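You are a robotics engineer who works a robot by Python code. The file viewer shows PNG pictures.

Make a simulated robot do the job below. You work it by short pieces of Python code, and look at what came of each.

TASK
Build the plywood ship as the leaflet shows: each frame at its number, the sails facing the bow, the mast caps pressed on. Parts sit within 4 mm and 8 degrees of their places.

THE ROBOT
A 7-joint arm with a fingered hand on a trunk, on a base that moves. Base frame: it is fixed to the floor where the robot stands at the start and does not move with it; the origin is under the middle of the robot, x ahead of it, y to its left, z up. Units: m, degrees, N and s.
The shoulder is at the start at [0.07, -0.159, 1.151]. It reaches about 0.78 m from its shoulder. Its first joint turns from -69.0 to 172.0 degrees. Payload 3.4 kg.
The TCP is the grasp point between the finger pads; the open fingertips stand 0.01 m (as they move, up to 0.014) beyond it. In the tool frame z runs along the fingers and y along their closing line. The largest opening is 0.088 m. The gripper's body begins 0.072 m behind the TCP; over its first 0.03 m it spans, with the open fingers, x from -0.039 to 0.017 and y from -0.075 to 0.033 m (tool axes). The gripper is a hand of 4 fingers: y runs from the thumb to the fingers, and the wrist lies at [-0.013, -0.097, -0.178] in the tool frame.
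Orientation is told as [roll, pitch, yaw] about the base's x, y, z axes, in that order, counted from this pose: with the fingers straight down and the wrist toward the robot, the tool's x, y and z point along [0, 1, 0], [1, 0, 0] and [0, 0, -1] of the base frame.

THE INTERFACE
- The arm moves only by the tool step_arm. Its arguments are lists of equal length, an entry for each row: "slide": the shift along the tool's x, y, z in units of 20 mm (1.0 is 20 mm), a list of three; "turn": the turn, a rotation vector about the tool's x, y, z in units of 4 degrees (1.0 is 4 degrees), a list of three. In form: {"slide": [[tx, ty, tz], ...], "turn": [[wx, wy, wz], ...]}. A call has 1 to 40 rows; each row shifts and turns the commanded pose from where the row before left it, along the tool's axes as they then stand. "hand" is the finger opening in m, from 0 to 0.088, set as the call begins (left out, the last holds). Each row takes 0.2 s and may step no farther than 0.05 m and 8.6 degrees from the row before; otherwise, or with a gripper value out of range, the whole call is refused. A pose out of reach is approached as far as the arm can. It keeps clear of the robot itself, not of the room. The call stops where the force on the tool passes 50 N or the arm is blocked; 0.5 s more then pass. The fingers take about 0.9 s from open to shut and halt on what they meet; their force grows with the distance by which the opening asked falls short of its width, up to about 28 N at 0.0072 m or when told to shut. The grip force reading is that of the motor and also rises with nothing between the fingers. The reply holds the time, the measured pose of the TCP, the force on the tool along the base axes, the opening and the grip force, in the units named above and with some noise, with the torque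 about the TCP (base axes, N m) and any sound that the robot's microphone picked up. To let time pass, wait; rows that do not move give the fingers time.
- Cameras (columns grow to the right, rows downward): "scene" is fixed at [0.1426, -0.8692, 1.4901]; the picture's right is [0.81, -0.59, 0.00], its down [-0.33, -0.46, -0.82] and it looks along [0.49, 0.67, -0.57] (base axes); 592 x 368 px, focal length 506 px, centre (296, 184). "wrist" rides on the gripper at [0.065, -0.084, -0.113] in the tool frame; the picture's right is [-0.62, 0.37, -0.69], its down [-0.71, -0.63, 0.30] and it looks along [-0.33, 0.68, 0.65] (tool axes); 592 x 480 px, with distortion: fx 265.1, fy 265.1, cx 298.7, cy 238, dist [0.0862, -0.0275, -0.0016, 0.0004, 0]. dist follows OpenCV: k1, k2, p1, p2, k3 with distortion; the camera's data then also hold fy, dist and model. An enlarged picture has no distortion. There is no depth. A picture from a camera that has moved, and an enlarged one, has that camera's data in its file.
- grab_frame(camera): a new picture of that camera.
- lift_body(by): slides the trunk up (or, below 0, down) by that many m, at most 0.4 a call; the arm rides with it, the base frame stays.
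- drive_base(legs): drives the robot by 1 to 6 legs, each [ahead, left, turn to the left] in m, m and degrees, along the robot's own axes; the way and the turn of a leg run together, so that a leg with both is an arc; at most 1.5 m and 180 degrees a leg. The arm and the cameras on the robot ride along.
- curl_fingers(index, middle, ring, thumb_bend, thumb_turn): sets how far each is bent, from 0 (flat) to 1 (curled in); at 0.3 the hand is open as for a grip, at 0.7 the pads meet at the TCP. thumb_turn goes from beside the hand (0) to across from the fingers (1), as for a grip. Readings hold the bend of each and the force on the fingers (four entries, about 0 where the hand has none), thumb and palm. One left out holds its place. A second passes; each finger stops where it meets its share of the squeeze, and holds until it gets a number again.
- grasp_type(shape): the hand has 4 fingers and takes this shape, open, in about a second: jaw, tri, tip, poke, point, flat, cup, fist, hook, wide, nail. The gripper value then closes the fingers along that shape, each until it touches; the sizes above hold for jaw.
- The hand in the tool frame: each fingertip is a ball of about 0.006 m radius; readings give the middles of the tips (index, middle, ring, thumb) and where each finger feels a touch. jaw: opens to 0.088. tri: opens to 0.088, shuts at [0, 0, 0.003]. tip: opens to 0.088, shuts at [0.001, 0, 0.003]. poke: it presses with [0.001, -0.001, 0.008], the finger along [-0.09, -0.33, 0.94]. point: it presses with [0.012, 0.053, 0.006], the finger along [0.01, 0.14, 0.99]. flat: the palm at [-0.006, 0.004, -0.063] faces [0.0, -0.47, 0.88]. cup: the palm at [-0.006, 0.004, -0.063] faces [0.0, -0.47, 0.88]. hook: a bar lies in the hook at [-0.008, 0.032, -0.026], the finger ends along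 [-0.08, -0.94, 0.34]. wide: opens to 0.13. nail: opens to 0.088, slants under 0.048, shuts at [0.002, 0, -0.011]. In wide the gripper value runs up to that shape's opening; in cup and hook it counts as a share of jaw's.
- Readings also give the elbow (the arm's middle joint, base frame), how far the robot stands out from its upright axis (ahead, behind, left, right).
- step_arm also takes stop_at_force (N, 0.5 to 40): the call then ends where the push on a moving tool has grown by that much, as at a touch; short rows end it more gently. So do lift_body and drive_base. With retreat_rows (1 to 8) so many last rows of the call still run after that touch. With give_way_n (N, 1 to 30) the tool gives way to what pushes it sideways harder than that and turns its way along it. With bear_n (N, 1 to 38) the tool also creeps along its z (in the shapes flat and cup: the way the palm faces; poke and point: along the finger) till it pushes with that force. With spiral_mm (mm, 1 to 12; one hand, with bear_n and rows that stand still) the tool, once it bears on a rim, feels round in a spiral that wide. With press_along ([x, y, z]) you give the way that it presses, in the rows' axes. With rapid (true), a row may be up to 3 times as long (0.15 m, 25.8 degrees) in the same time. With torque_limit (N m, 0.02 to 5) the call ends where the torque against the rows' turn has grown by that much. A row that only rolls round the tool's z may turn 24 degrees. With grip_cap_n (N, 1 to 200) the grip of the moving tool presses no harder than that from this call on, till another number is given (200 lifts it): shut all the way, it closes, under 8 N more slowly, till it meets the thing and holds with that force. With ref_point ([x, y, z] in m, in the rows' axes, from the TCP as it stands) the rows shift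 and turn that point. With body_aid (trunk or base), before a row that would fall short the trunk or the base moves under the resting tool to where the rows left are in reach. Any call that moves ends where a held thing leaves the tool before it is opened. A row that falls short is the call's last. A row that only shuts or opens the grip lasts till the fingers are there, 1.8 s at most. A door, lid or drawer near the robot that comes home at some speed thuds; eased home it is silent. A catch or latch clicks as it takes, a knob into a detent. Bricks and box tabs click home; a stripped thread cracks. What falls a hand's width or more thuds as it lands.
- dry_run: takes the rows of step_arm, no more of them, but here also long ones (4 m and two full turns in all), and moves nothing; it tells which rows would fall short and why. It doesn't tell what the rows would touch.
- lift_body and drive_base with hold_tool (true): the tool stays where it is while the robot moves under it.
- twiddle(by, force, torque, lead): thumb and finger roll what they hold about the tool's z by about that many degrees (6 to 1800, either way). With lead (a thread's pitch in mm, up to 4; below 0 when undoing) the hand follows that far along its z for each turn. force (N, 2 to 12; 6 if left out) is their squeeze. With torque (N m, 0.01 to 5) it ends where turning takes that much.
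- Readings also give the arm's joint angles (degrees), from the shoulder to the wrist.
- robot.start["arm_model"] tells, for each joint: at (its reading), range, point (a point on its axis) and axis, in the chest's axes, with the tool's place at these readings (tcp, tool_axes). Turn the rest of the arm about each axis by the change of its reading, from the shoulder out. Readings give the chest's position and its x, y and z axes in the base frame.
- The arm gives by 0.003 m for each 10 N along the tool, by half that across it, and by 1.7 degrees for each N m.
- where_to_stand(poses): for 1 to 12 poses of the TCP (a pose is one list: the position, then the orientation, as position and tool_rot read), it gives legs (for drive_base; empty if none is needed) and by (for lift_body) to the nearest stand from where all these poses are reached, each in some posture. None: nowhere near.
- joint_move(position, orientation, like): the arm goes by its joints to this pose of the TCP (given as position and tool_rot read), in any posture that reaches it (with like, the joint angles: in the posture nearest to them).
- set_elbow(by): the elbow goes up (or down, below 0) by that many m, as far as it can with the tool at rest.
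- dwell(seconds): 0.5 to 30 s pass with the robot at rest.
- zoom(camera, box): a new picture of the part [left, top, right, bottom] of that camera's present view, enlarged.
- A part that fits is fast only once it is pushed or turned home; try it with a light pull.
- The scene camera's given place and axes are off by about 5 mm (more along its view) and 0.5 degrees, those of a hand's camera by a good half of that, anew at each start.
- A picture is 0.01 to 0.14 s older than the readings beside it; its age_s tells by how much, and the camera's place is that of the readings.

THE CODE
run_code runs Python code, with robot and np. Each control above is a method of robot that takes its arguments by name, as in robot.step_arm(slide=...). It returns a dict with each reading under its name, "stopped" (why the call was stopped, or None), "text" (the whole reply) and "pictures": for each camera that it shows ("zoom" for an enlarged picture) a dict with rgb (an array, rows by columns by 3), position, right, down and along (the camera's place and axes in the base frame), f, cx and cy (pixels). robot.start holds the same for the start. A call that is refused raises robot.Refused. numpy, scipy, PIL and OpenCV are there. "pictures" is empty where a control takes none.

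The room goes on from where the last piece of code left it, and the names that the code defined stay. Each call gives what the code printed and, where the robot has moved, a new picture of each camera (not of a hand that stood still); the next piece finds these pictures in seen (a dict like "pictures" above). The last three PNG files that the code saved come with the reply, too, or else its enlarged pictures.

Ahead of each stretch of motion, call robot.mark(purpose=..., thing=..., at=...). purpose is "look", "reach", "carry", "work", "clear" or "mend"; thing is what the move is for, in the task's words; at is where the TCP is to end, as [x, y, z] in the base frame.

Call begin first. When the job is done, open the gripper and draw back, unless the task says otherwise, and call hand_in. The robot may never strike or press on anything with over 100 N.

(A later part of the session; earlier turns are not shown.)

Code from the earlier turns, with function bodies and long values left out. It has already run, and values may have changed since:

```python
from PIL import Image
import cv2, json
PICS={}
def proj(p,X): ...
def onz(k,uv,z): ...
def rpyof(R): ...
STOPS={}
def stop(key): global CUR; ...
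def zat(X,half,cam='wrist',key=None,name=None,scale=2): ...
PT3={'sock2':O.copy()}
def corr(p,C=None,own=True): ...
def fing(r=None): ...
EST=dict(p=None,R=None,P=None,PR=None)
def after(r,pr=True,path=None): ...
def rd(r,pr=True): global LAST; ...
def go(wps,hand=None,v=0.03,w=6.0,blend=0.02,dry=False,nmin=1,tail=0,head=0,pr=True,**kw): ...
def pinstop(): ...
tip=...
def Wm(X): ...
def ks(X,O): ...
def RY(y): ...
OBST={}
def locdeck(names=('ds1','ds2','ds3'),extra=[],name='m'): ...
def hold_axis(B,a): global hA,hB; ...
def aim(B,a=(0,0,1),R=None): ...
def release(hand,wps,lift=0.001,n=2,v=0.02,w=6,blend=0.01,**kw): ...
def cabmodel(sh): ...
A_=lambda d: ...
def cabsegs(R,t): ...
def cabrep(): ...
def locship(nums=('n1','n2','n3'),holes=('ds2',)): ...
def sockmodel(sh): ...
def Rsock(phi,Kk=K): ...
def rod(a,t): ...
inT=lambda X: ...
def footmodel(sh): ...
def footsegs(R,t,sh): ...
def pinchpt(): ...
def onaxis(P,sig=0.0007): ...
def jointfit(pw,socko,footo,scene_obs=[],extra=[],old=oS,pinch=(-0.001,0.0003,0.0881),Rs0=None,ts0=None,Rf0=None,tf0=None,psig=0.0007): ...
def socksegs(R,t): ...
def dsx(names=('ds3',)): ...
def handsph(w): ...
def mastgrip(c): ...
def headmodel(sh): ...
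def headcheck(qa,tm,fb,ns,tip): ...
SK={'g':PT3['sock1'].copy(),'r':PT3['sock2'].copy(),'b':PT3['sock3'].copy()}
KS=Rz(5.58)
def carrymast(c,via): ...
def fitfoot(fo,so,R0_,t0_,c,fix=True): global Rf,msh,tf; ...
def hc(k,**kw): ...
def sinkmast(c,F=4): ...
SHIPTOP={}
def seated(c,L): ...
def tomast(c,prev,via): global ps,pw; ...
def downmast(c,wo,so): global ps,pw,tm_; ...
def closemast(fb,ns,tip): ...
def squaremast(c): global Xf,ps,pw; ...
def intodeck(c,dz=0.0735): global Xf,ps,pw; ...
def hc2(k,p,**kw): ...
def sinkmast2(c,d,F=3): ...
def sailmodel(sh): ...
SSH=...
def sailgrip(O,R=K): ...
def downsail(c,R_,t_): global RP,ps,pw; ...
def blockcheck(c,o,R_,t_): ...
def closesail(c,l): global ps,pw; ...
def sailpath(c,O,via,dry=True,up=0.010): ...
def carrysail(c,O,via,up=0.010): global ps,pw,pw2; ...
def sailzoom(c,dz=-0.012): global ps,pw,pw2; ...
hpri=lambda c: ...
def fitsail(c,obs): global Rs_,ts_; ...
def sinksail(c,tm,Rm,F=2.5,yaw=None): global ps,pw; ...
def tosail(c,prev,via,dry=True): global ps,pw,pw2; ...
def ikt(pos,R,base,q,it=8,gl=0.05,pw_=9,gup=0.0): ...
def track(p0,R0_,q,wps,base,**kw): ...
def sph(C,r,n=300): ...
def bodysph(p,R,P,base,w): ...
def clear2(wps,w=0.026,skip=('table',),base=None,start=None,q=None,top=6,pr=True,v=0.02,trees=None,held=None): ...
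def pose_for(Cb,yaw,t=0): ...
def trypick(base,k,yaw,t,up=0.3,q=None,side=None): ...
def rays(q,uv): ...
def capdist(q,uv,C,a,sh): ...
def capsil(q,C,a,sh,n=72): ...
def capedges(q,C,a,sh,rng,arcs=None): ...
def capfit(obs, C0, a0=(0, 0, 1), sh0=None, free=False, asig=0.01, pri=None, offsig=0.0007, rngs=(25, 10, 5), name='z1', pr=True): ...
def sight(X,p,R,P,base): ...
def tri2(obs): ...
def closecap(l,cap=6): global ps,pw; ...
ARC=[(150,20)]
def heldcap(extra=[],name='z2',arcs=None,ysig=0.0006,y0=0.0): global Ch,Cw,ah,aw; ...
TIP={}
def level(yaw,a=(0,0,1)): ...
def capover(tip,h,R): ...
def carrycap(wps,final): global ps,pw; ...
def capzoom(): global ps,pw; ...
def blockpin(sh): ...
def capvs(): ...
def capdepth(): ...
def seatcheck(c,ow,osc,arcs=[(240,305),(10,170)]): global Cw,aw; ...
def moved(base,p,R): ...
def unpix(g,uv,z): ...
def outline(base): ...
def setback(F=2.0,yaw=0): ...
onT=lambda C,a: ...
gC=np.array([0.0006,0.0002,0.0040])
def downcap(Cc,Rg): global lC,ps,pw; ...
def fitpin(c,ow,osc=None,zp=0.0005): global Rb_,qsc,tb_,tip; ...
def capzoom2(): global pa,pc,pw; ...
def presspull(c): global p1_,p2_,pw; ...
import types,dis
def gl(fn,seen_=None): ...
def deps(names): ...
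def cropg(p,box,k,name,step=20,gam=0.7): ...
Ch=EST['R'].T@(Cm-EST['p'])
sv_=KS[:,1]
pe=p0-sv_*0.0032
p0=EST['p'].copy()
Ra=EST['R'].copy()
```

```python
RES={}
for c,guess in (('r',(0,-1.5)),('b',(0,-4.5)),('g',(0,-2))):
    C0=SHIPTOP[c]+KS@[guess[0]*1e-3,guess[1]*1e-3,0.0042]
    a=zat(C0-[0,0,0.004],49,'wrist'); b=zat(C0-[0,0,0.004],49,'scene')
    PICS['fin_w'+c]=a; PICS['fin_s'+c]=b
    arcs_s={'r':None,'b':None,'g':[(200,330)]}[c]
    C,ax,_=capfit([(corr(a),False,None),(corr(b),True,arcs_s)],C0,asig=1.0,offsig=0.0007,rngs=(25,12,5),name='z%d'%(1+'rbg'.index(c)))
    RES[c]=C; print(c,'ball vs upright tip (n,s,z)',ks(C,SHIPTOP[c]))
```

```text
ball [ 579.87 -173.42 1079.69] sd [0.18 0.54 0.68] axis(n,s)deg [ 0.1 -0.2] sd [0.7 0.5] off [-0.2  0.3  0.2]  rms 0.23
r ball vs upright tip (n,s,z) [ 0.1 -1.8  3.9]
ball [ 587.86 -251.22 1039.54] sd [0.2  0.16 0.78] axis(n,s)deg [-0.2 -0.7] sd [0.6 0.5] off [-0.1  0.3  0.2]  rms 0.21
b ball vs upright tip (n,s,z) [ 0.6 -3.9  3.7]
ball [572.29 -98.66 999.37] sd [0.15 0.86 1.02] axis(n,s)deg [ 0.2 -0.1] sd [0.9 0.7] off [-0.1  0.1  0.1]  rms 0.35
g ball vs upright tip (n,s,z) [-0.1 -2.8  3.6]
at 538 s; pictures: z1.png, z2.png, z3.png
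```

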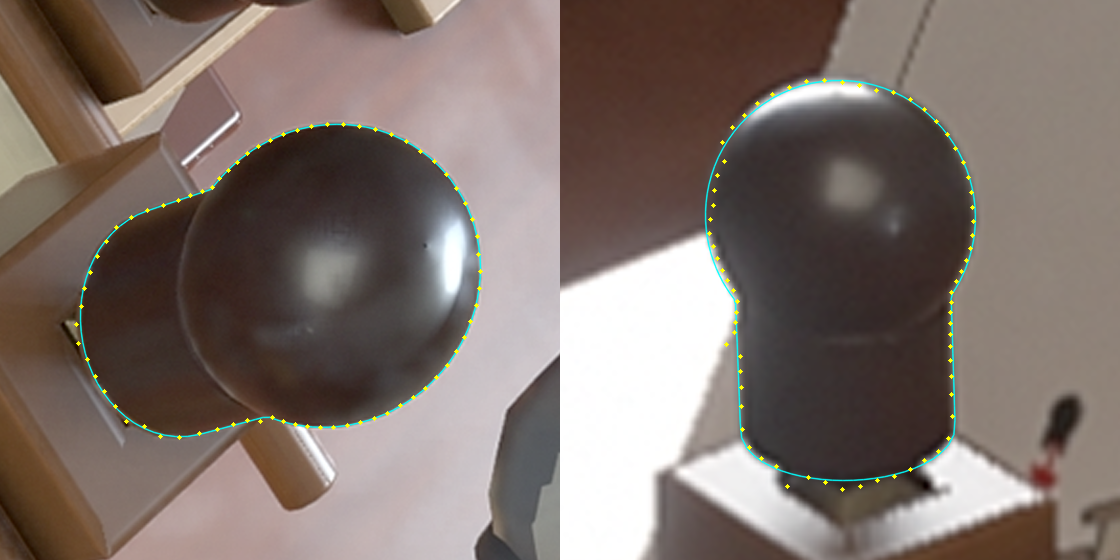

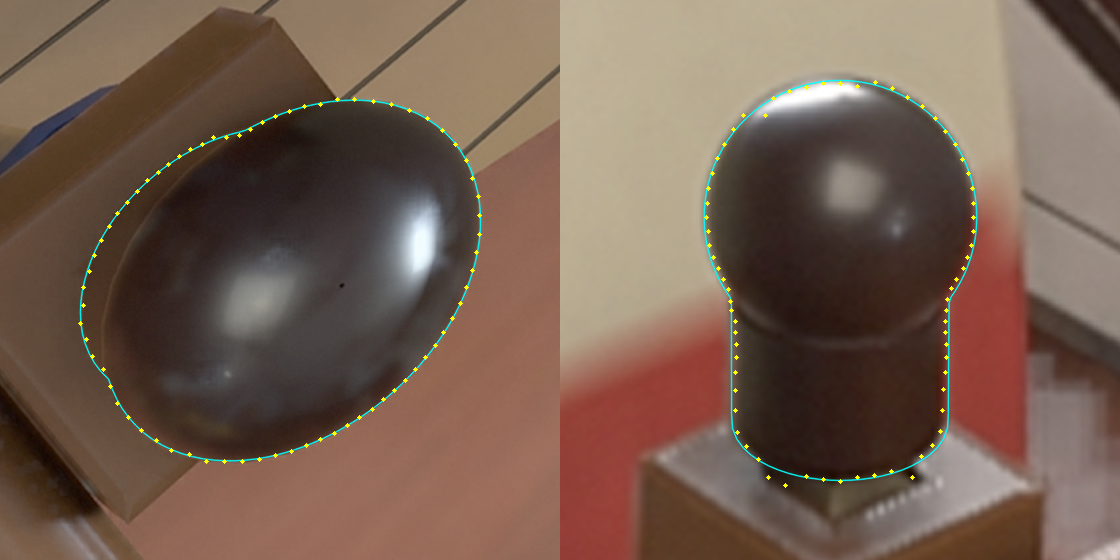

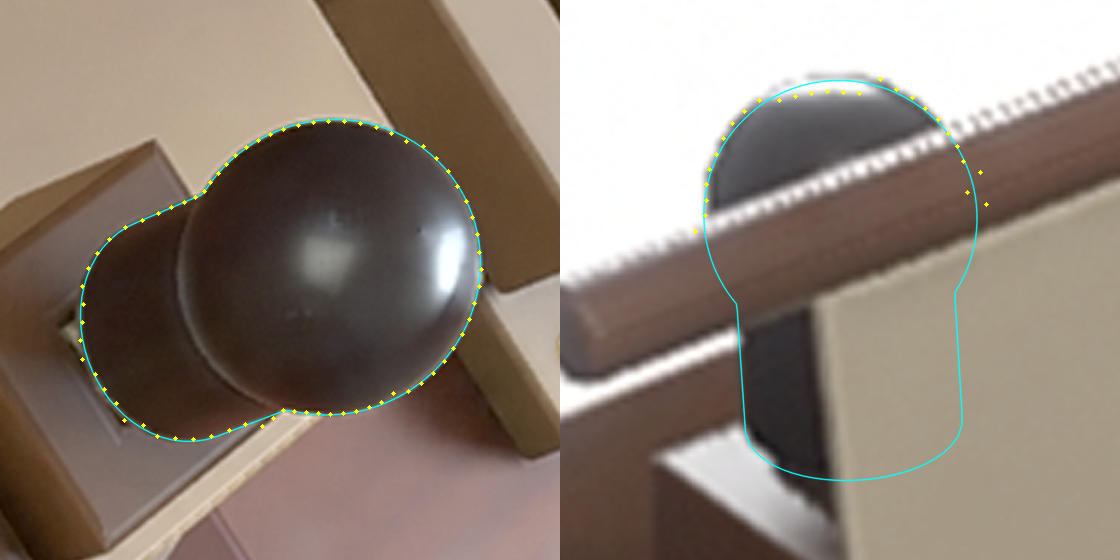

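```python
a0=zat(RES['r']-[0,0,0.004],49,'scene')['rgb']
r=after(robot.dwell(seconds=4),True,[(EST['p'].copy(),EST['R'].copy())]); pinstop()
a1=zat(RES['r']-[0,0,0.004],49,'scene')['rgb']
def shift(a0,a1,box):
    g0=cv2.cvtColor(a0,cv2.COLOR_RGB2GRAY).astype(np.float32)[box[1]:box[3],box[0]:box[2]]; g1=cv2.cvtColor(a1,cv2.COLOR_RGB2GRAY).astype(np.float32)[box[1]:box[3],box[0]:box[2]]
    W_=np.eye(2,3,dtype=np.float32); cv2.findTransformECC(g0,g1,W_,cv2.MOTION_TRANSLATION); return W_[:,2]
Image.fromarray(np.hstack([a0,a1])).save('z1.png')
print(a0.shape,'red',shift(a0,a1,(235,120,320,240)),'leaflet',shift(a0,a1,(370,20,470,110)))
```

```text
t 541.6 stop:  | F [0.0, -1.2, 0.1] M [0.0, -0.01, 0.0] w 0.0279 gf 0.1 ff [0.0, 0.0, 0.0, 0.0, 0.0, 0.0] q [126, 51, 90, 118, -43, -63, -22]
   extra {'mean force': [0.14, 0.03, 0.01]}
    w203 est [ 0.5801 -0.1719  1.1182] [ -1.84  -4.97 110.43] inn [-1.   0.4  0.3]
(368, 592, 3) red [ 0.0026 -0.0044] leaflet [-0.0123 -0.0261]
at 542 s; pictures: scene, wrist, z1.png
```

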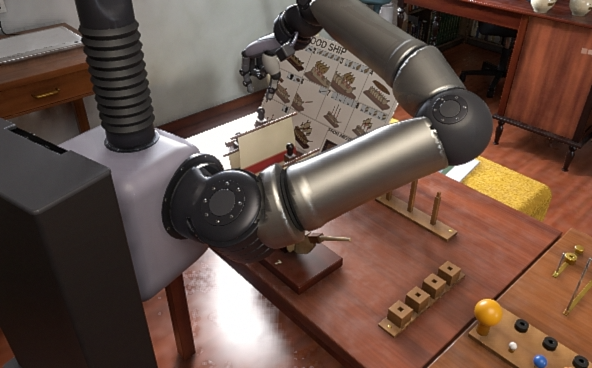

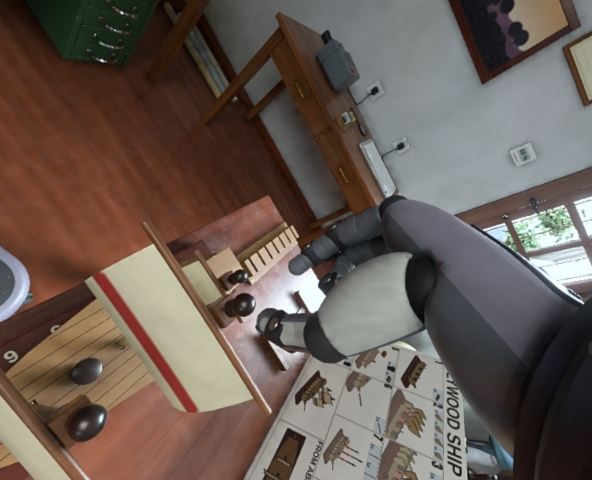

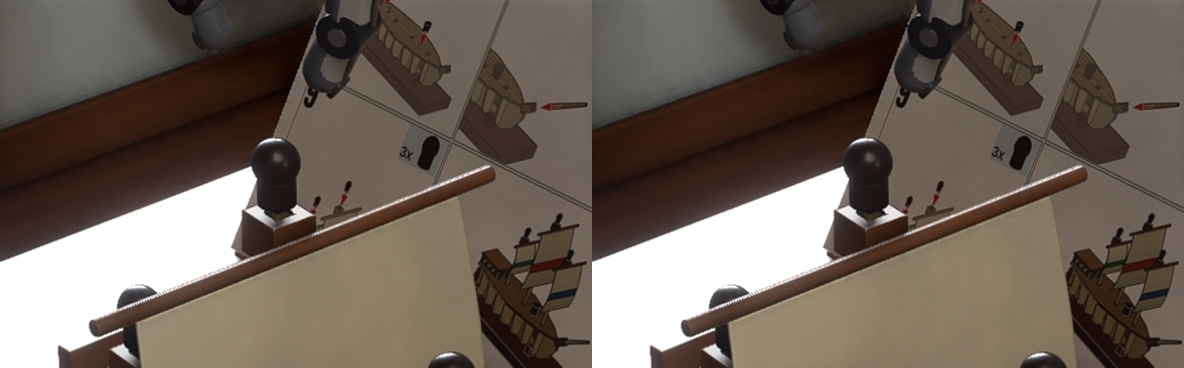

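```python
for k in range(166,182):
    s_=STOPS.get('w%d'%k)
    if s_ and 'p' in s_: print(k,s_['p'].round(4),rpyof(s_['R']).round(1),np.round(s_['rd']['joint angles']).astype(int).tolist(),s_['rd'].get('robot x, y, heading'))
def ballpts(C,r=0.0075):
    u=np.random.RandomState(0).randn(200,3); u/=np.linalg.norm(u,axis=1)[:,None]; return C+r*u
OBST['rcap']=ballpts(RES['r']); OBST['gcap']=ballpts(RES['g'])
pa=EST['p'].copy(); Ra=EST['R'].copy()
for yw in (110,100,90,120):
    Rg=RY(yw); pg=RES['b']-Rg@gC
    wps=[(pg*[1,1,0]+[0,0,pa[2]-0.004]+sv_*0.012,Rg),(pg+[0,0,0.03],Rg),(pg,Rg),(pg+sv_*0.007,Rg)]
    print(yw,end=' '); clear2(wps,0.028,skip=('table','shipb'),top=6)
```

```text
166 [ 0.7056 -0.5444  0.8341] [ 0.1 -0.2 27.8] [116, 74, 41, 77, -48, -39, -48] [0.1866, -0.1402, -0.3]
167 [ 0.7103 -0.5467  0.7982] [ 0.   0.1 27.9] [107, 70, 44, 72, -40, -35, -55] [0.1866, -0.1402, -0.3]
168 [ 0.709  -0.5469  0.7979] [ 0.   0.2 27.8] [107, 70, 43, 73, -41, -35, -55] [0.1866, -0.1402, -0.3]
169 [ 0.7089 -0.547   0.7979] [ 0.   0.2 27.8] [107, 70, 43, 73, -41, -35, -55] [0.1866, -0.1402, -0.3]
170 [ 0.5852 -0.2514  1.0589] [ -0.5  -5.3 -54.6] [150, 32, 58, 125, -78, -98, 128] [0.1866, -0.1402, -0.3]
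171 [ 0.5873 -0.251   1.0552] [ -0.5  -5.3 -54.6] [149, 32, 59, 124, -79, -98, 128] [0.1866, -0.1402, -0.3]
172 [ 0.5861 -0.2518  1.0531] [ -0.5  -5.2 -54.5] [149, 32, 58, 125, -79, -98, 128] [0.1866, -0.1402, -0.3]
173 [ 0.5862 -0.2512  1.0429] [ -0.5  -5.2 -54.5] [148, 31, 58, 125, -80, -97, 130] [0.1866, -0.1402, -0.3]
174 [ 0.5864 -0.2509  1.0433] [ -0.5  -5.2 -54.5] [148, 31, 58, 125, -80, -96, 130] [0.1866, -0.1402, -0.3]
175 [ 0.5865 -0.2507  1.0461] [ -0.5  -5.3 -54.6] [149, 31, 57, 125, -80, -97, 130] [0.1866, -0.1402, -0.3]
176 [ 0.5866 -0.2506  1.0431] [ -0.5  -5.3 -55.6] [148, 31, 57, 125, -79, -97, 131] [0.1866, -0.1402, -0.3]
177 [ 0.5864 -0.25    1.1007] [ -0.4  -5.2 -55.7] [153, 31, 60, 119, -74, -102, 123] [0.1866, -0.1402, -0.3]
178 [ 0.6764 -0.2642  1.1002] [ -0.4  -5.4 -35.7] [153, 31, 60, 119, -75, -102, 123] [0.2635, -0.2985, 19.5]
179 [ 0.99   -0.3409  0.8339] [-8.   0.1 45. ] [96, 42, 58, 54, -61, -33, -25] [0.2636, -0.2986, 19.6]
180 [ 0.9881 -0.3416  0.7988] [-8.   0.1 45. ] [90, 41, 61, 52, -63, -31, -27] [0.2636, -0.2986, 19.5]
181 [ 0.9884 -0.3415  0.7981] [-8.   0.1 45. ] [90, 41, 61, 52, -62, -31, -27] [0.2636, -0.2986, 19.6]
110 err 0.0000 margin 14 q [121, 66, 85, 129, -49, -67, -28] el [0.58, -0.61, 1.16] | bsail 12 (thumb 0.90), rsail 18 (ringP 0.90), rcap 22 (ind 0.10), shipr 28 (indP 0.90), gcap 118 (ind 0.00), gsail 124 (ind 0.90)
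100 err 0.0000 margin 11 q [125, 68, 83, 133, -54, -64, -16] el [0.57, -0.62, 1.16] | bsail 12 (thumb 0.90), rsail 20 (indP 0.90), rcap 22 (ind 0.10), shipr 26 (indP 0.90), gcap 117 (indD 0.90), gsail 124 (ind 0.90)
90 err 0.0000 margin 7 q [129, 69, 80, 136, -60, -62, -3] el [0.56, -0.63, 1.16] | bsail 12 (thumb 0.91), rsail 20 (indP 0.91), rcap 21 (ind 0.18), shipr 25 (indP 0.91), gcap 117 (ind 0.00), gsail 124 (ind 0.91)
120 err 0.0000 margin 18 q [118, 64, 87, 126, -45, -71, -39] el [0.59, -0.6, 1.16] | bsail 11 (thumb 0.90), rsail 16 (ringP 0.90), rcap 22 (ind 0.10), shipr 26 (ringP 0.90), gcap 118 (ind 0.00), gsail 125 (ind 0.90)
at 542 s; pictures: none, as the robot has not moved
```

```python
Rg=Ra.copy(); pg=RES['b']-Rg@gC; print(pg)
wps=[(pg*[1,1,0]+[0,0,pa[2]-0.002]+sv_*0.008,Rg),(pg+[0,0,0.024],Rg)]
clear2(wps+[(pg,Rg),(pg+sv_*0.007,Rg)],0.028,skip=('table','shipb'),top=6)
go(wps+[(pg,Rg),(pg+sv_*0.007,Rg)],dry=True)
```

```text
[ 0.5885 -0.2516  1.0435]
err 0.0000 margin 13 q [119, 70, 86, 131, -48, -63, -32] el [0.57, -0.63, 1.15] | bsail 10 (thumb 0.90), rsail 21 (ringP 0.90), rcap 23 (ind 0.10), shipr 30 (indD 0.90), gcap 118 (ind 0.00), gsail 125 (ind 0.90)
8 every row is in reach
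at 542 s; pictures: scene, wrist
```

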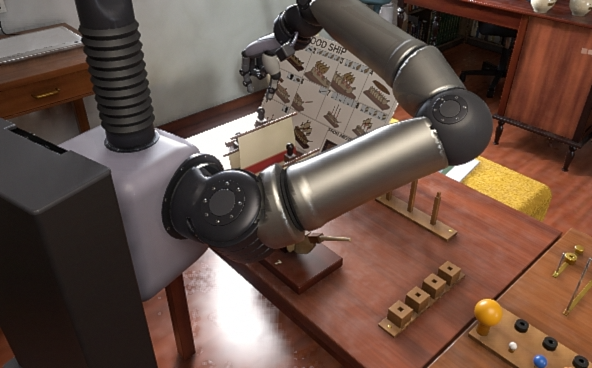

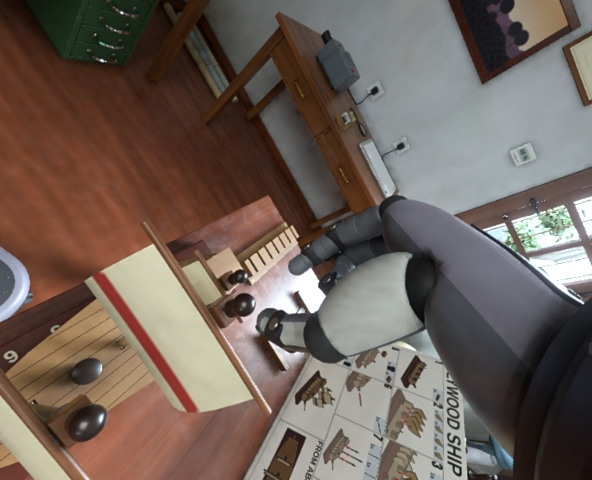

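```python
robot.mark(purpose='reach',thing='mast',at=pg.round(4).tolist())
wps=[(pg*[1,1,0]+[0,0,pa[2]-0.002]+sv_*0.006,Rg),(pg+[0,0,0.020],Rg)]
r=go(wps,v=0.02,blend=0.012); fing(); pinstop(); print(LAST['elbow'])
pw=zat(RES['b'],49,'wrist',None,'z1')
onB=lambda C,a:[(C[2]-1.0396)/0.0006]
Cc,_,_=capfit([(corr(pw),False,None)],RES['b'],asig=1.0,pri=onB,name='z2'); print(ks(Cc,SHIPTOP['b']),'in tool',(EST['R'].T@(Cc-EST['p'])*1000).round(2))
```

```text
t 543.8 stop:  | F [-0.5, -0.2, 0.7] M [0.05, -0.04, -0.01] w 0.0279 gf 0.1 ff [0.0, 0.1, 0.1, 0.1, 0.0, 0.0] q [123, 71, 86, 130, -45, -66, -32]
    w204 est [ 0.5885 -0.252   1.0635] [ -1.86  -5.   110.43] inn [ 0.1 -1.  -0. ]
   tips [[-0.0001, 0.0207, 0.004], [-0.0065, -0.0027, -0.0389], [-0.0215, -0.0066, -0.0474], [0.0003, -0.0199, 0.0024]] ff [0.0, 0.1, 0.1, 0.1, 0.0, 0.0] {}
[0.5631, -0.6281, 1.1521]
ball [ 587.46 -249.49 1039.91] sd [0.14 0.43 0.46] axis(n,s)deg [-0.2  0.6] sd [0.8 0.5] off [-0.  0.  0.]  rms 0.27
[ 0.4 -2.2  4.1] in tool [ 0.91  0.63 23.73]
at 544 s; pictures: scene, wrist, z1.png, z2.png
```

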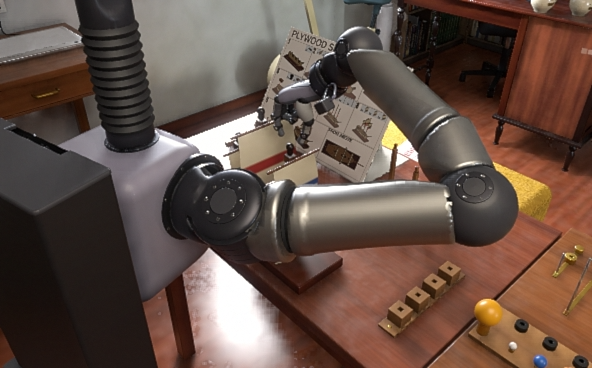

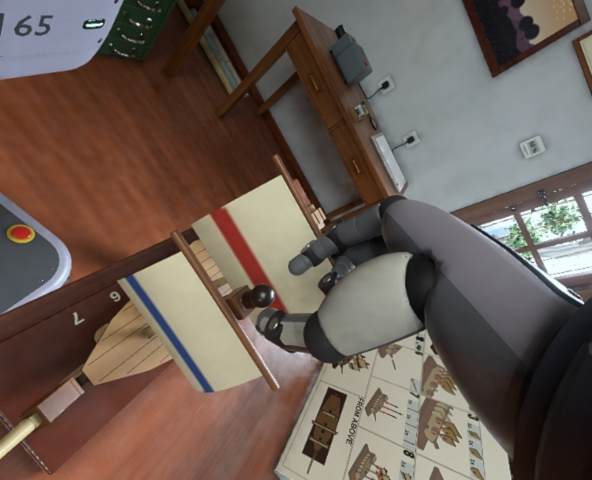

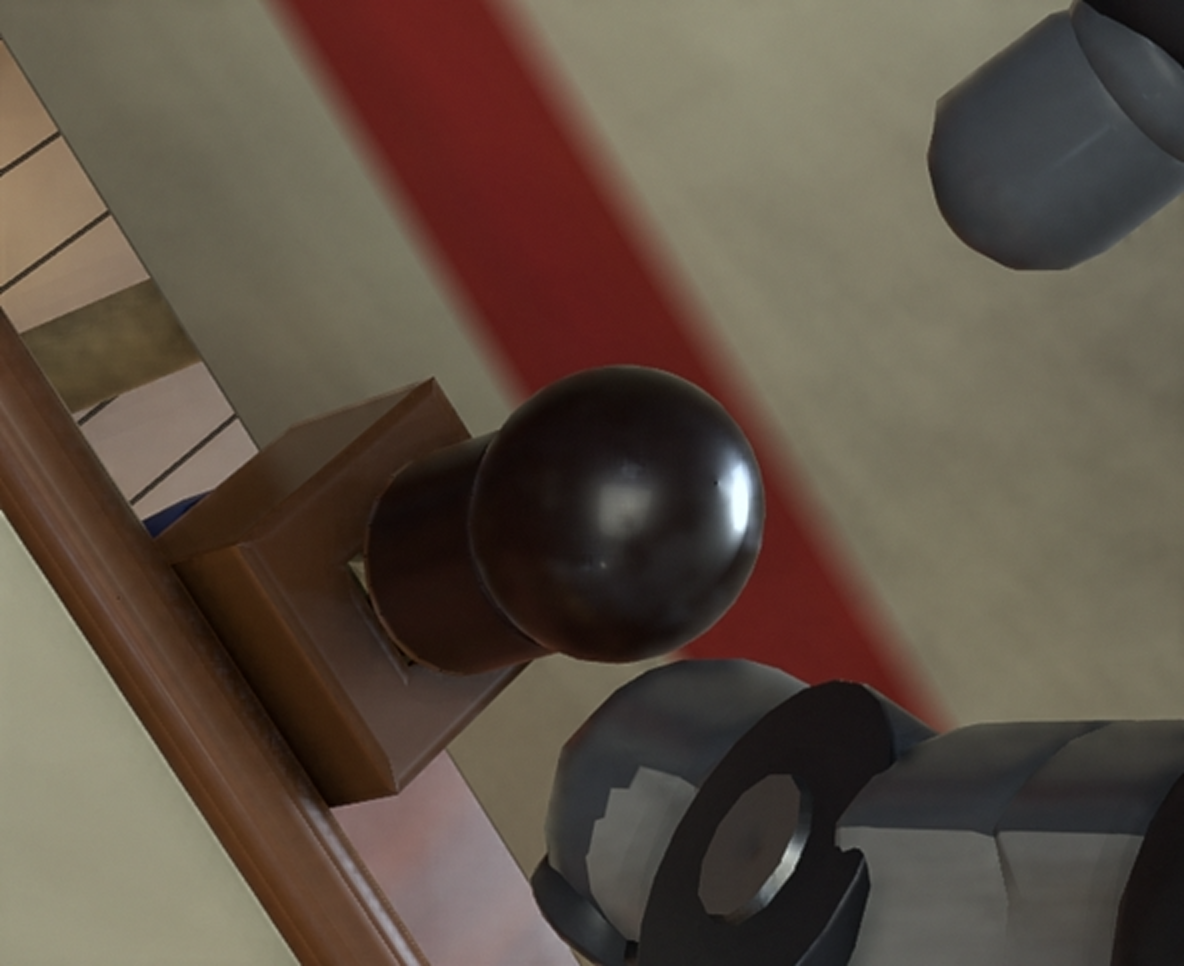

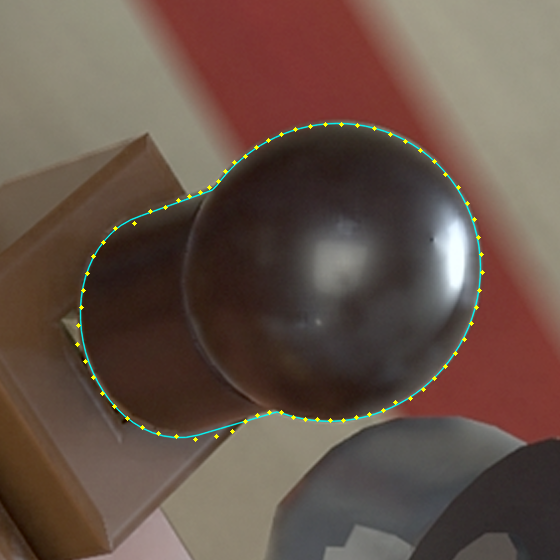

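```python
old=PICS['s_topb']; new=zat(RES['b']-[0,0,0.004],49,'scene')
qo=corr(old); qn=corr(new)
uo=proj(qo,SHIPTOP['b']); un_=proj(qn,SHIPTOP['b']); print(uo,un_,old['f'],new['f'])
bo=(int(uo[0])-100,int(uo[1])-100,int(uo[0])+100,int(uo[1])+180); bn=(int(un_[0])-100,int(un_[1])-100,int(un_[0])+100,int(un_[1])+180)
cropg(old,bo,3,'z1'); cropg(new,bn,3,'z2')
Image.fromarray(np.hstack([np.array(Image.open('z1.png')),np.array(Image.open('z2.png'))])).save('z1.png')
for nm,dv in(('n',KS[:,0]),('s',KS[:,1]),('z',np.array([0,0,1.]))): print(nm,(proj(qn,SHIPTOP['b']+dv*0.001)-un_).round(2))
print('upright ball would be at',proj(qn,SHIPTOP['b']+[0,0,0.0038]))
```

```text
[554.0751 280.0938] [533.5928 339.8577] 3053.8 3049.8
n [ 5.13 -2.32]
s [-4.54 -2.59]
z [-0.03 -5.93]
upright ball would be at [533.4838 317.2983]
at 544 s; pictures: z2.png, z1.png
```

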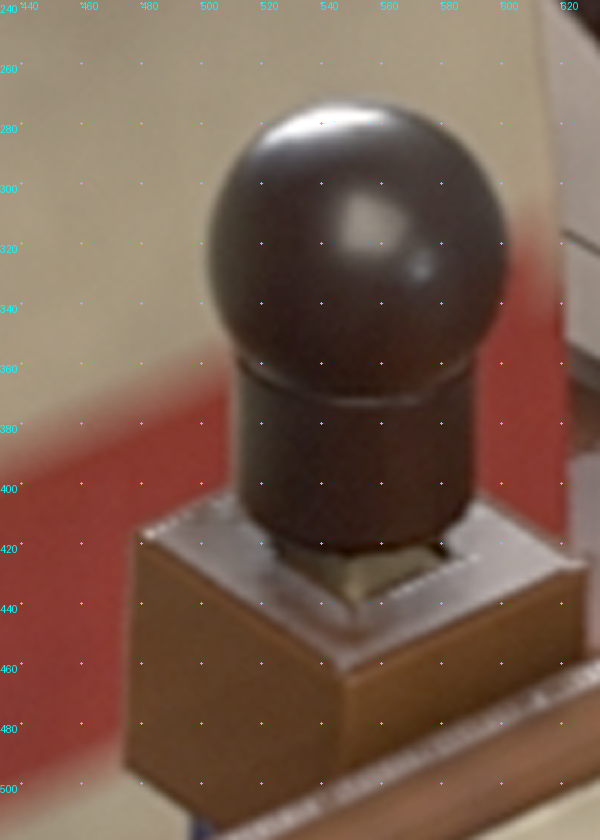

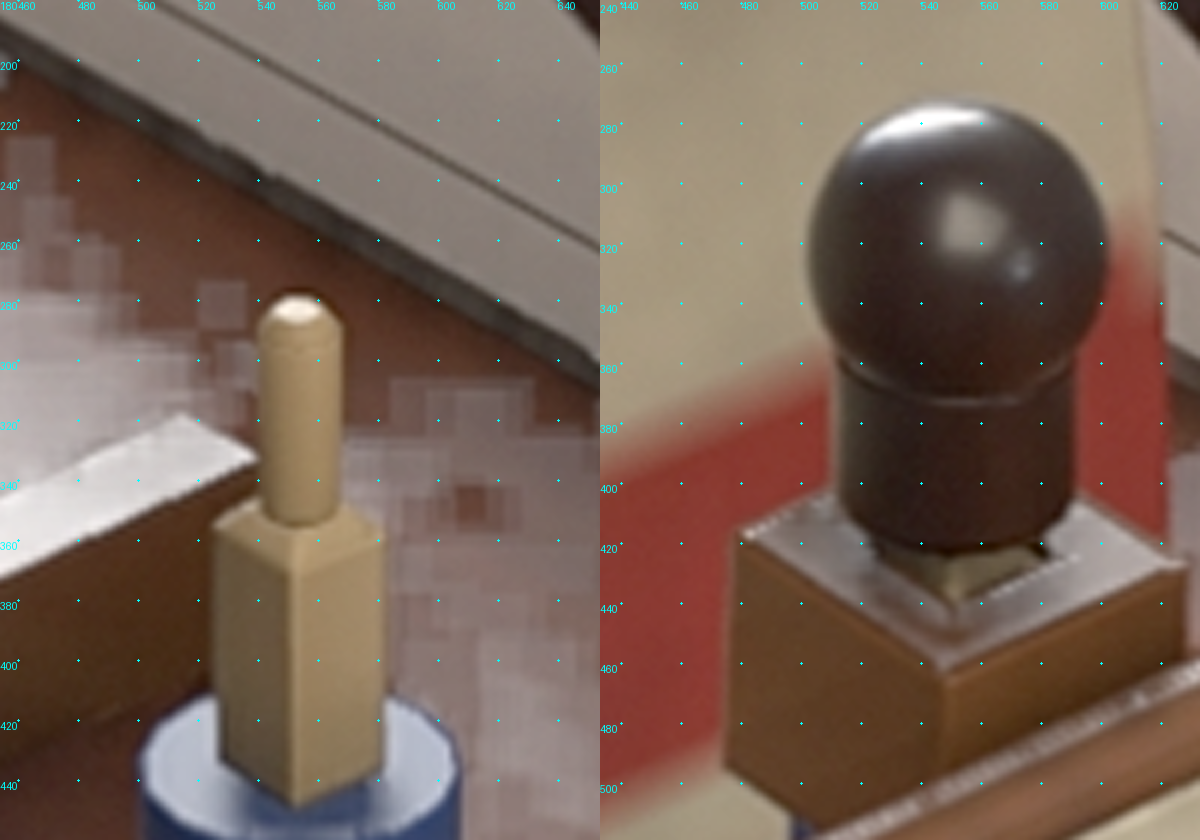

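```python
Rg=EST['R'].copy(); pg=Cc-Rg@gC+[0,0,0.0005]-sv_*0.0007
go([(pg+[0,0,0.010],Rg),(pg,Rg)],v=0.007,blend=0.003); fing(); pinstop()
pw=zat(Cc,49,'wrist',None,'z1'); ps=zat(Cc-[0,0,0.004],49,'scene',None,'z3')
Cw,aw,_=capfit([(corr(pw),False,ARC)],Cc,asig=1.0,pri=onB,name='z2'); lC=EST['R'].T@(Cw-EST['p']); print('ball in tool',(lC*1000).round(2),ks(Cw,SHIPTOP['b']))
```

```text
t 545.2 stop:  | F [-0.1, -0.1, 0.1] M [0.01, 0.02, 0.01] w 0.0279 gf 0.1 ff [0.0, 0.0, 0.1, 0.0, 0.0, 0.0] q [121, 72, 84, 131, -47, -64, -33]
    w205 est [ 0.5883 -0.2508  1.0444] [ -1.84  -5.01 110.44] inn [ 0.4 -1.   0. ]
   tips [[-0.0001, 0.0207, 0.004], [-0.0065, -0.0027, -0.0389], [-0.0215, -0.0066, -0.0474], [0.0003, -0.0199, 0.0024]] ff [0.0, 0.0, 0.1, 0.0, 0.0, 0.0] {}
ball [ 586.99 -249.67 1039.82] sd [0.14 0.53 0.47] axis(n,s)deg [-0.   0.2] sd [0.8 0.5] off [-0. -0. -0.]  rms 0.35
ball in tool [0.94 1.14 4.68] [-0.1 -2.3  4. ]
at 545 s; pictures: scene, wrist, z1.png, z3.png, z2.png
```

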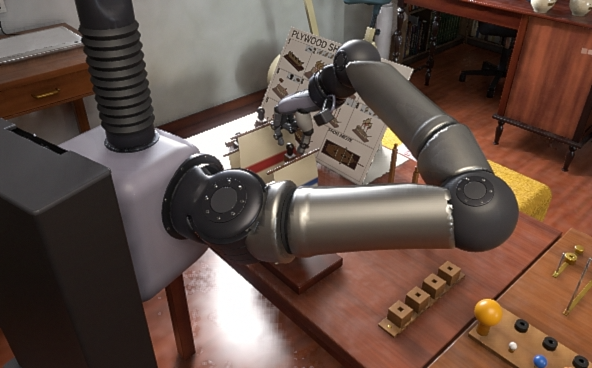

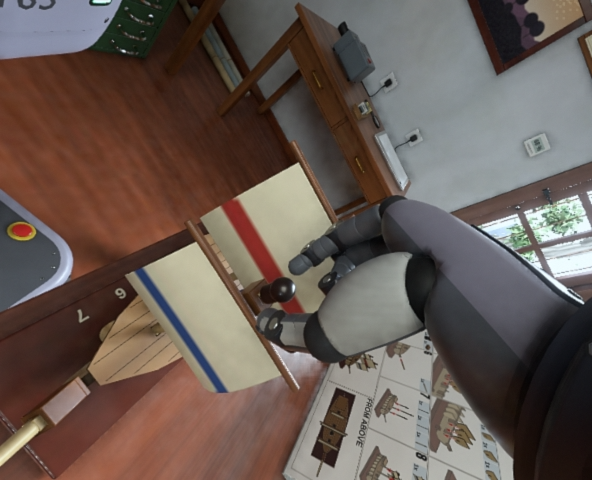

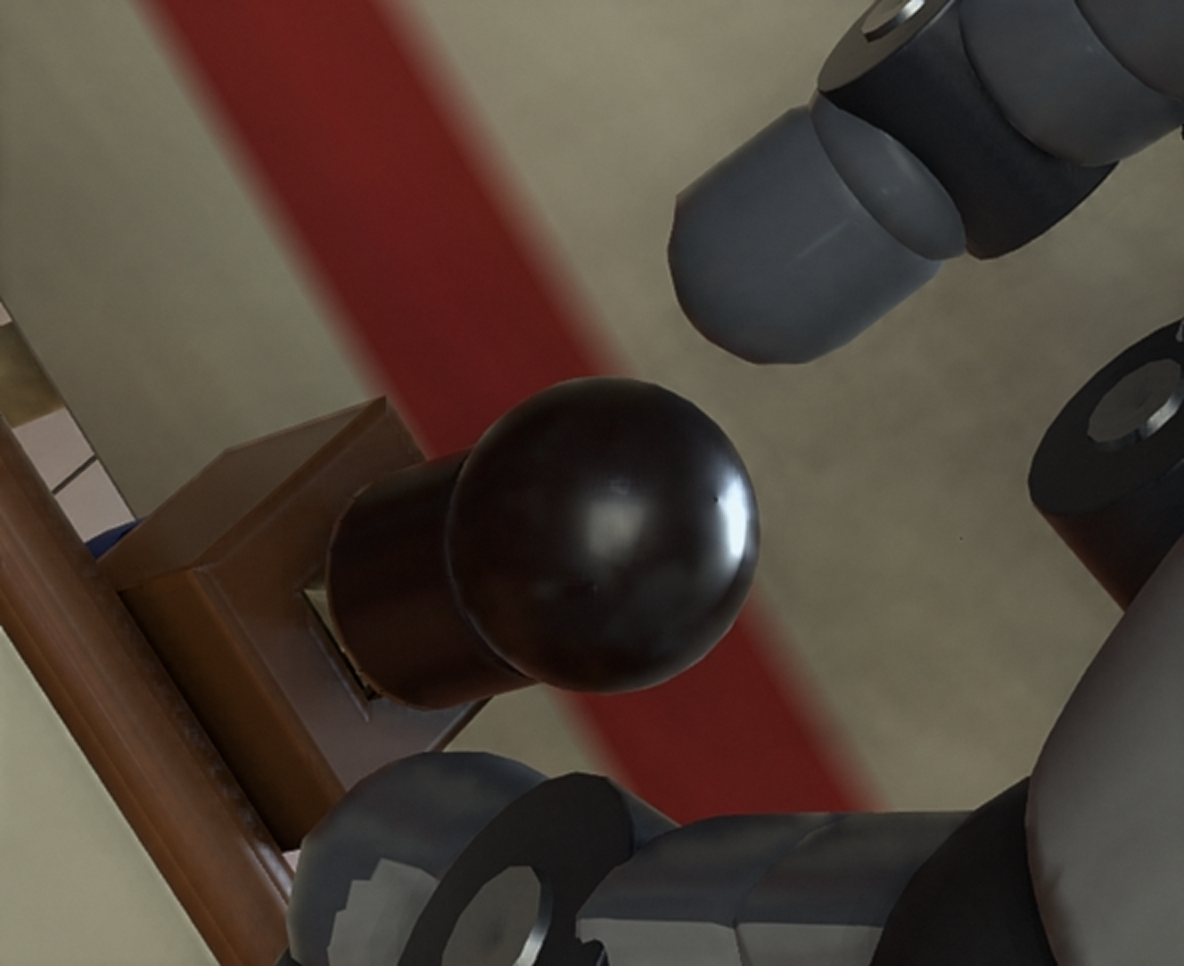

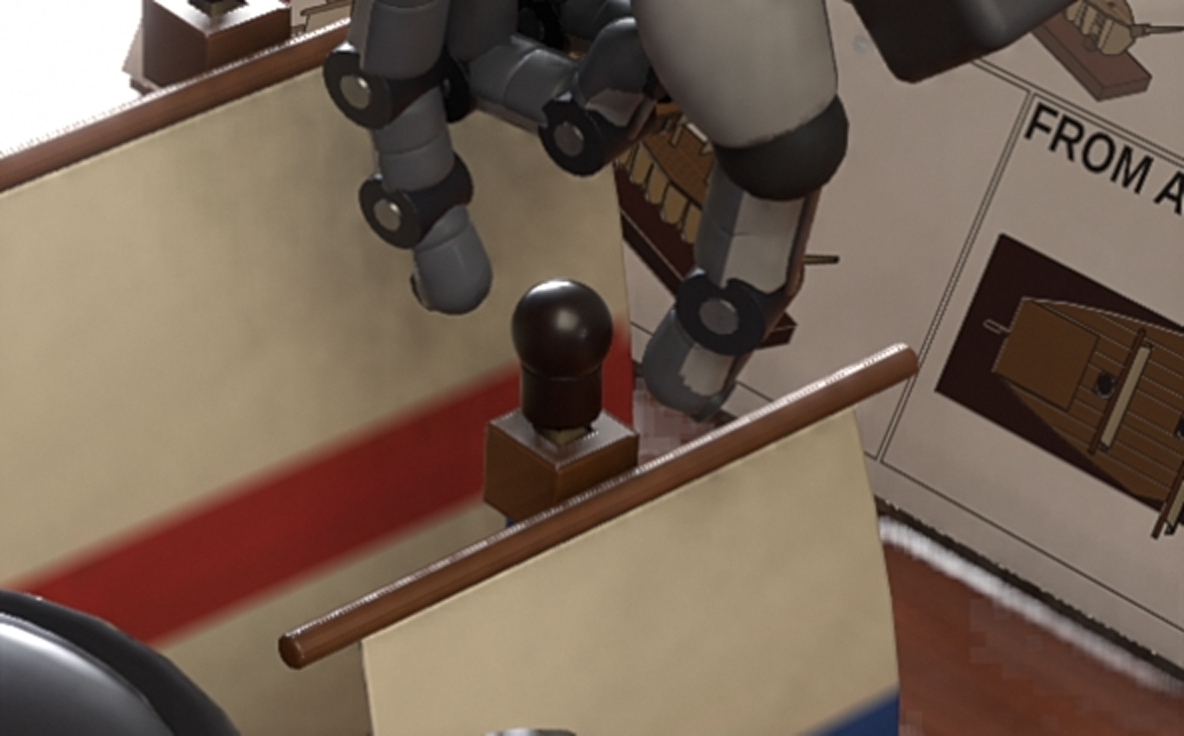

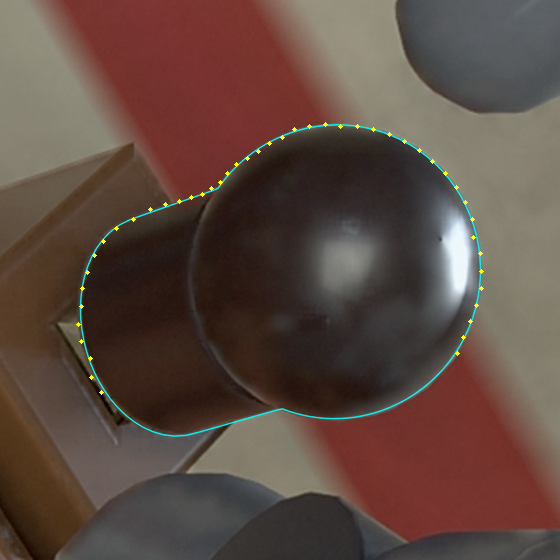

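```python
CREF=Cc.copy(); ref_b=ps['rgb'].copy()
closecap(gC+np.array([0.0002,0.0018,0.0006]))
Ch=gC.copy(); ah=EST['R'].T@np.array([0,0,1.])
def ballshift():
    global ps
    ps=zat(CREF-[0,0,0.004],49,'scene',None,'z3')
    g0=cv2.cvtColor(ref_b,cv2.COLOR_RGB2GRAY); g1=cv2.cvtColor(ps['rgb'],cv2.COLOR_RGB2GRAY)
    t_=g0[205:262,236:285]; m=cv2.matchTemplate(g1[180:290,200:320],t_,cv2.TM_CCOEFF_NORMED); j,i=np.unravel_index(m.argmax(),m.shape)
    dx,dy=2*(i+200-236),2*(j+180-205); print('block shift px',dx,dy,'match',m.max().round(2),'=> s %.1f mm'%(-dx/4.54)); return -dx/4.54
s1=ballshift()
assert -0.5<s1<3 and LAST['grasp_force']>4 and 0.006<LAST['gripper_width']<0.014
p0=EST['p'].copy(); pe=p0+sv_*(0.0068-s1*1e-3)
robot.mark(purpose='work',thing='mast',at=pe.round(4).tolist())
r=go([(pe,None)],v=0.0016,blend=0.0003,stop_at_force=2.5); fing(); pinstop(); s2=ballshift()
```

```text
t 547.9 stop:  | F [0.6, 0.9, 0.3] M [0.01, 0.0, -0.02] w 0.0076 gf 2.5 ff [4.4, 0.0, 0.0, 0.0, 4.4, 0.0] q [122, 71, 84, 131, -47, -64, -32]
   extra {'mean force': [-0.17, 0.0, 0.2], 'touch': [[0.0002, 0.0074, 0.0041], None, None, [0.001, -0.0065, 0.003]]}
    w207 est [ 0.5876 -0.2496  1.044 ] [ -1.84  -5.01 110.42] inn [ 0.5 -0.6 -0.2]
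   tips [[0.0005, 0.0109, 0.0041], [-0.0066, -0.0037, -0.0467], [-0.0211, -0.0067, -0.0517], [0.0003, -0.0117, 0.0027]] ff [4.4, 0.0, 0.0, 0.0, 4.4, 0.0] {'touch': [[0.0002, 0.0074, 0.0041], None, None, [0.001, -0.0065, 0.003]]}
block shift px -10 -4 match 0.93 => s 2.2 mm
Traceback (most recent call last):
  File "code307", line 11, in <module>
    assert -0.5<s1<3 and LAST['grasp_force']>4 and 0.006<LAST['gripper_width']<0.014
           ^^^^^^^^^^^^^^^^^^^^^^^^^^^^^^^^^^^^^^^^^^^^^^^^^^^^^^^^^^^^^^^^^^^^^^^^^
AssertionError
at 548 s; pictures: scene, wrist, z1.png, z3.png
```

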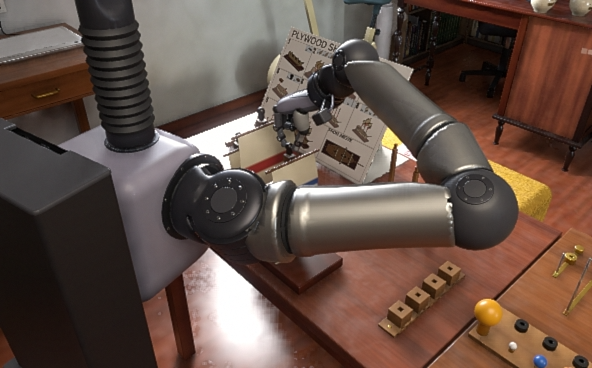

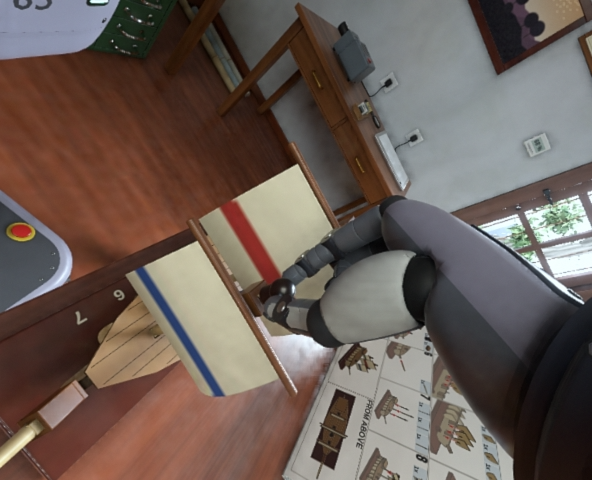

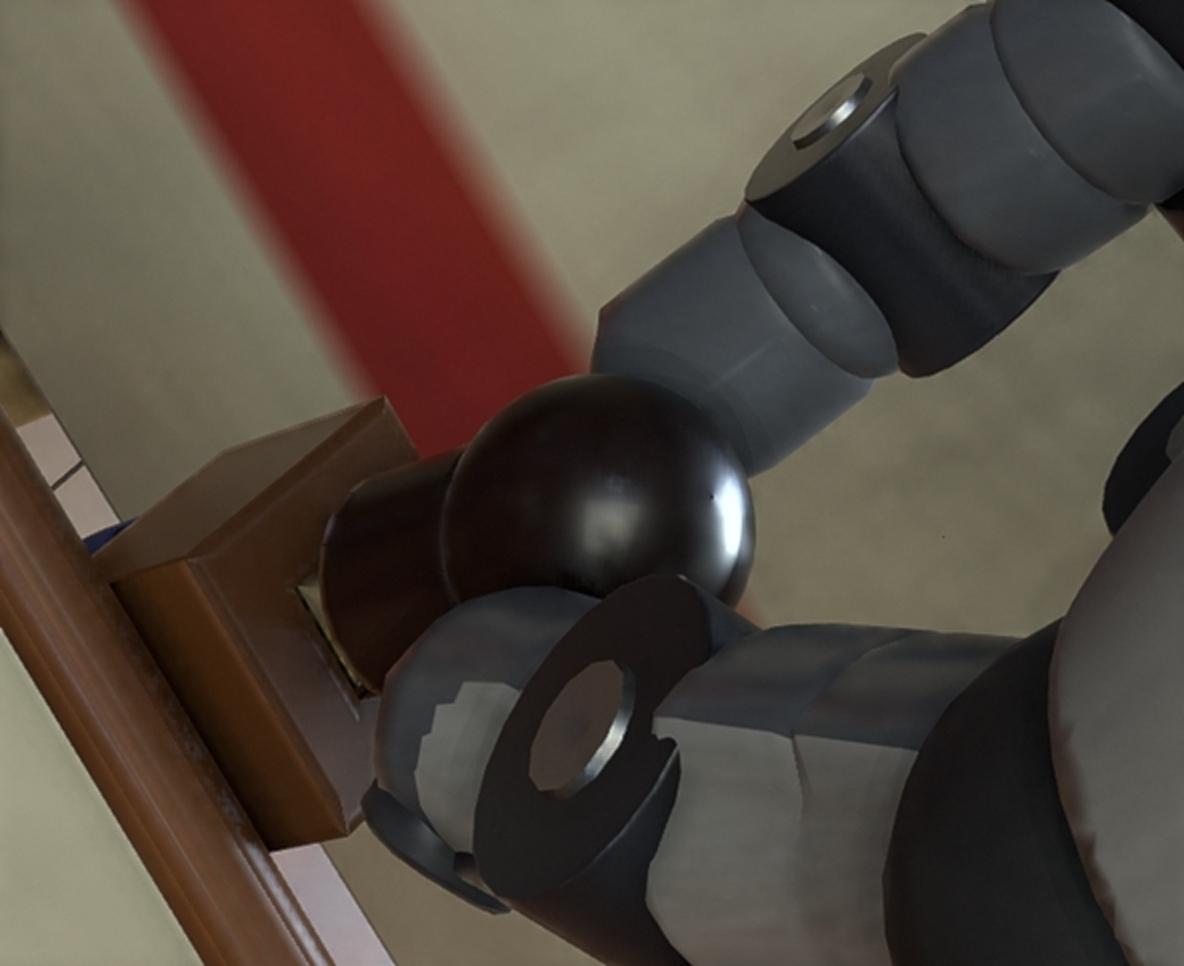

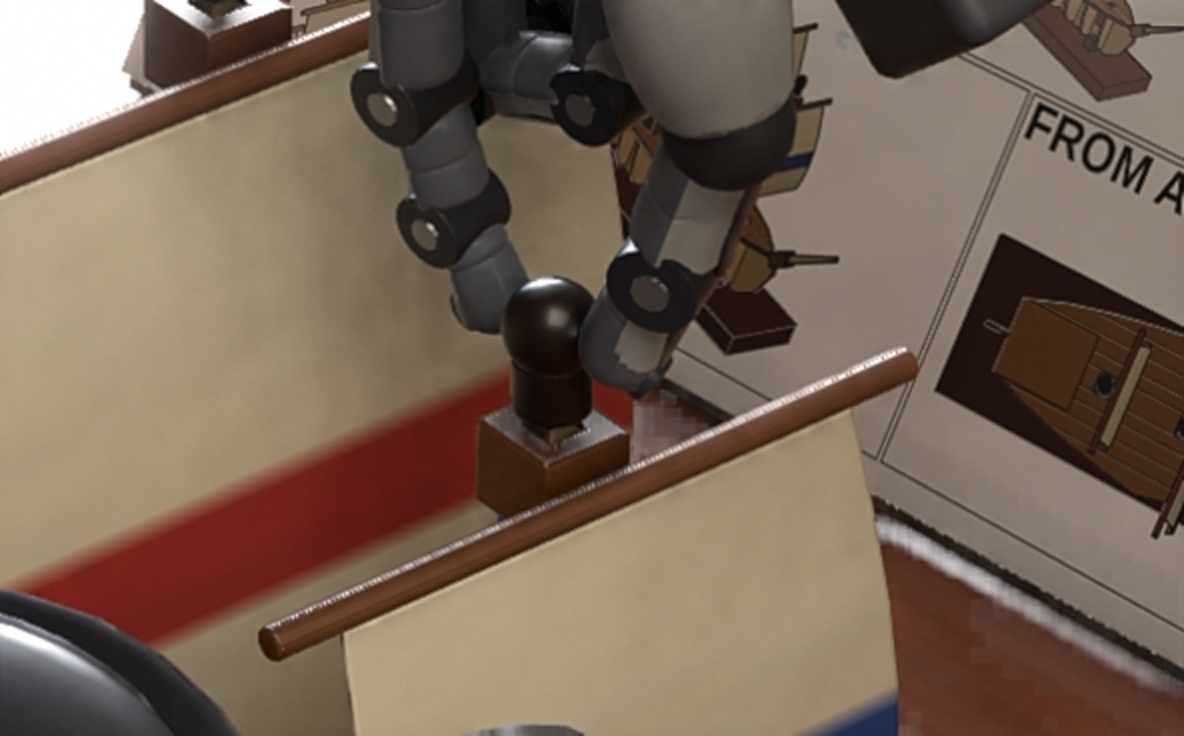

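```python
def yard(p,un,uf,z):
    q=corr(p); A1=onz(q,np.array(un,float),z); A2=onz(q,np.array(uf,float),z); d=KS.T@(np.ravel(A2)-np.ravel(A1))
    return 'yaw vs square %.1f deg, length %.1f, mid %s'%(np.degrees(np.arctan2(d[1],d[0])),1000*np.linalg.norm(d),((np.ravel(A1)+np.ravel(A2))/2*1000).round(1))
zb=1.0358-0.0116-0.0072
print('blue before',yard(ps,(292,651),(908,359),zb)); print('blue now',yard(ps,(271,643),(908,364),zb))
pr_=zat(tip-[0,0,0.006],49,'scene'); print('red',yard(pr_,(179,613),(968,302),1.0758-0.0116-0.0072))
print(SSH['b'])
qa=corr(dict(STOPS[CUR]['cam'],scale=1,cam='wrist',stop=CUR)) if False else None
wa=zat(RES['b']+KS@[-0.06,-0.011,-0.022],49,'wrist',None,'z1'); wb=zat(RES['b']+KS@[0.06,-0.011,-0.022],49,'wrist',None,'z2')
```

```text
blue before yaw vs square -0.0 deg, length 120.8, mid [ 587.9 -262.9 1017. ]
blue now yaw vs square -2.2 deg, length 120.7, mid [ 586.8 -261.7 1017. ]
red yaw vs square -0.7 deg, length 150.9, mid [ 579.7 -185.5 1057. ]
{'a': np.float64(0.00798735076339047), 'L': np.float64(0.013706718402243006), 'h': np.float64(0.0032740626321713135), 'yl': np.float64(0.06065793071976575), 'ys': np.float64(0.010914654379808934), 'yz': np.float64(0.006659438103561599), 'cw': np.float64(0.0550390087321335), 'cs': np.float64(0.017801416481720185), 'ch': np.float64(0.10448517215540294)}
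at 548 s; pictures: z1.png, z2.png
```

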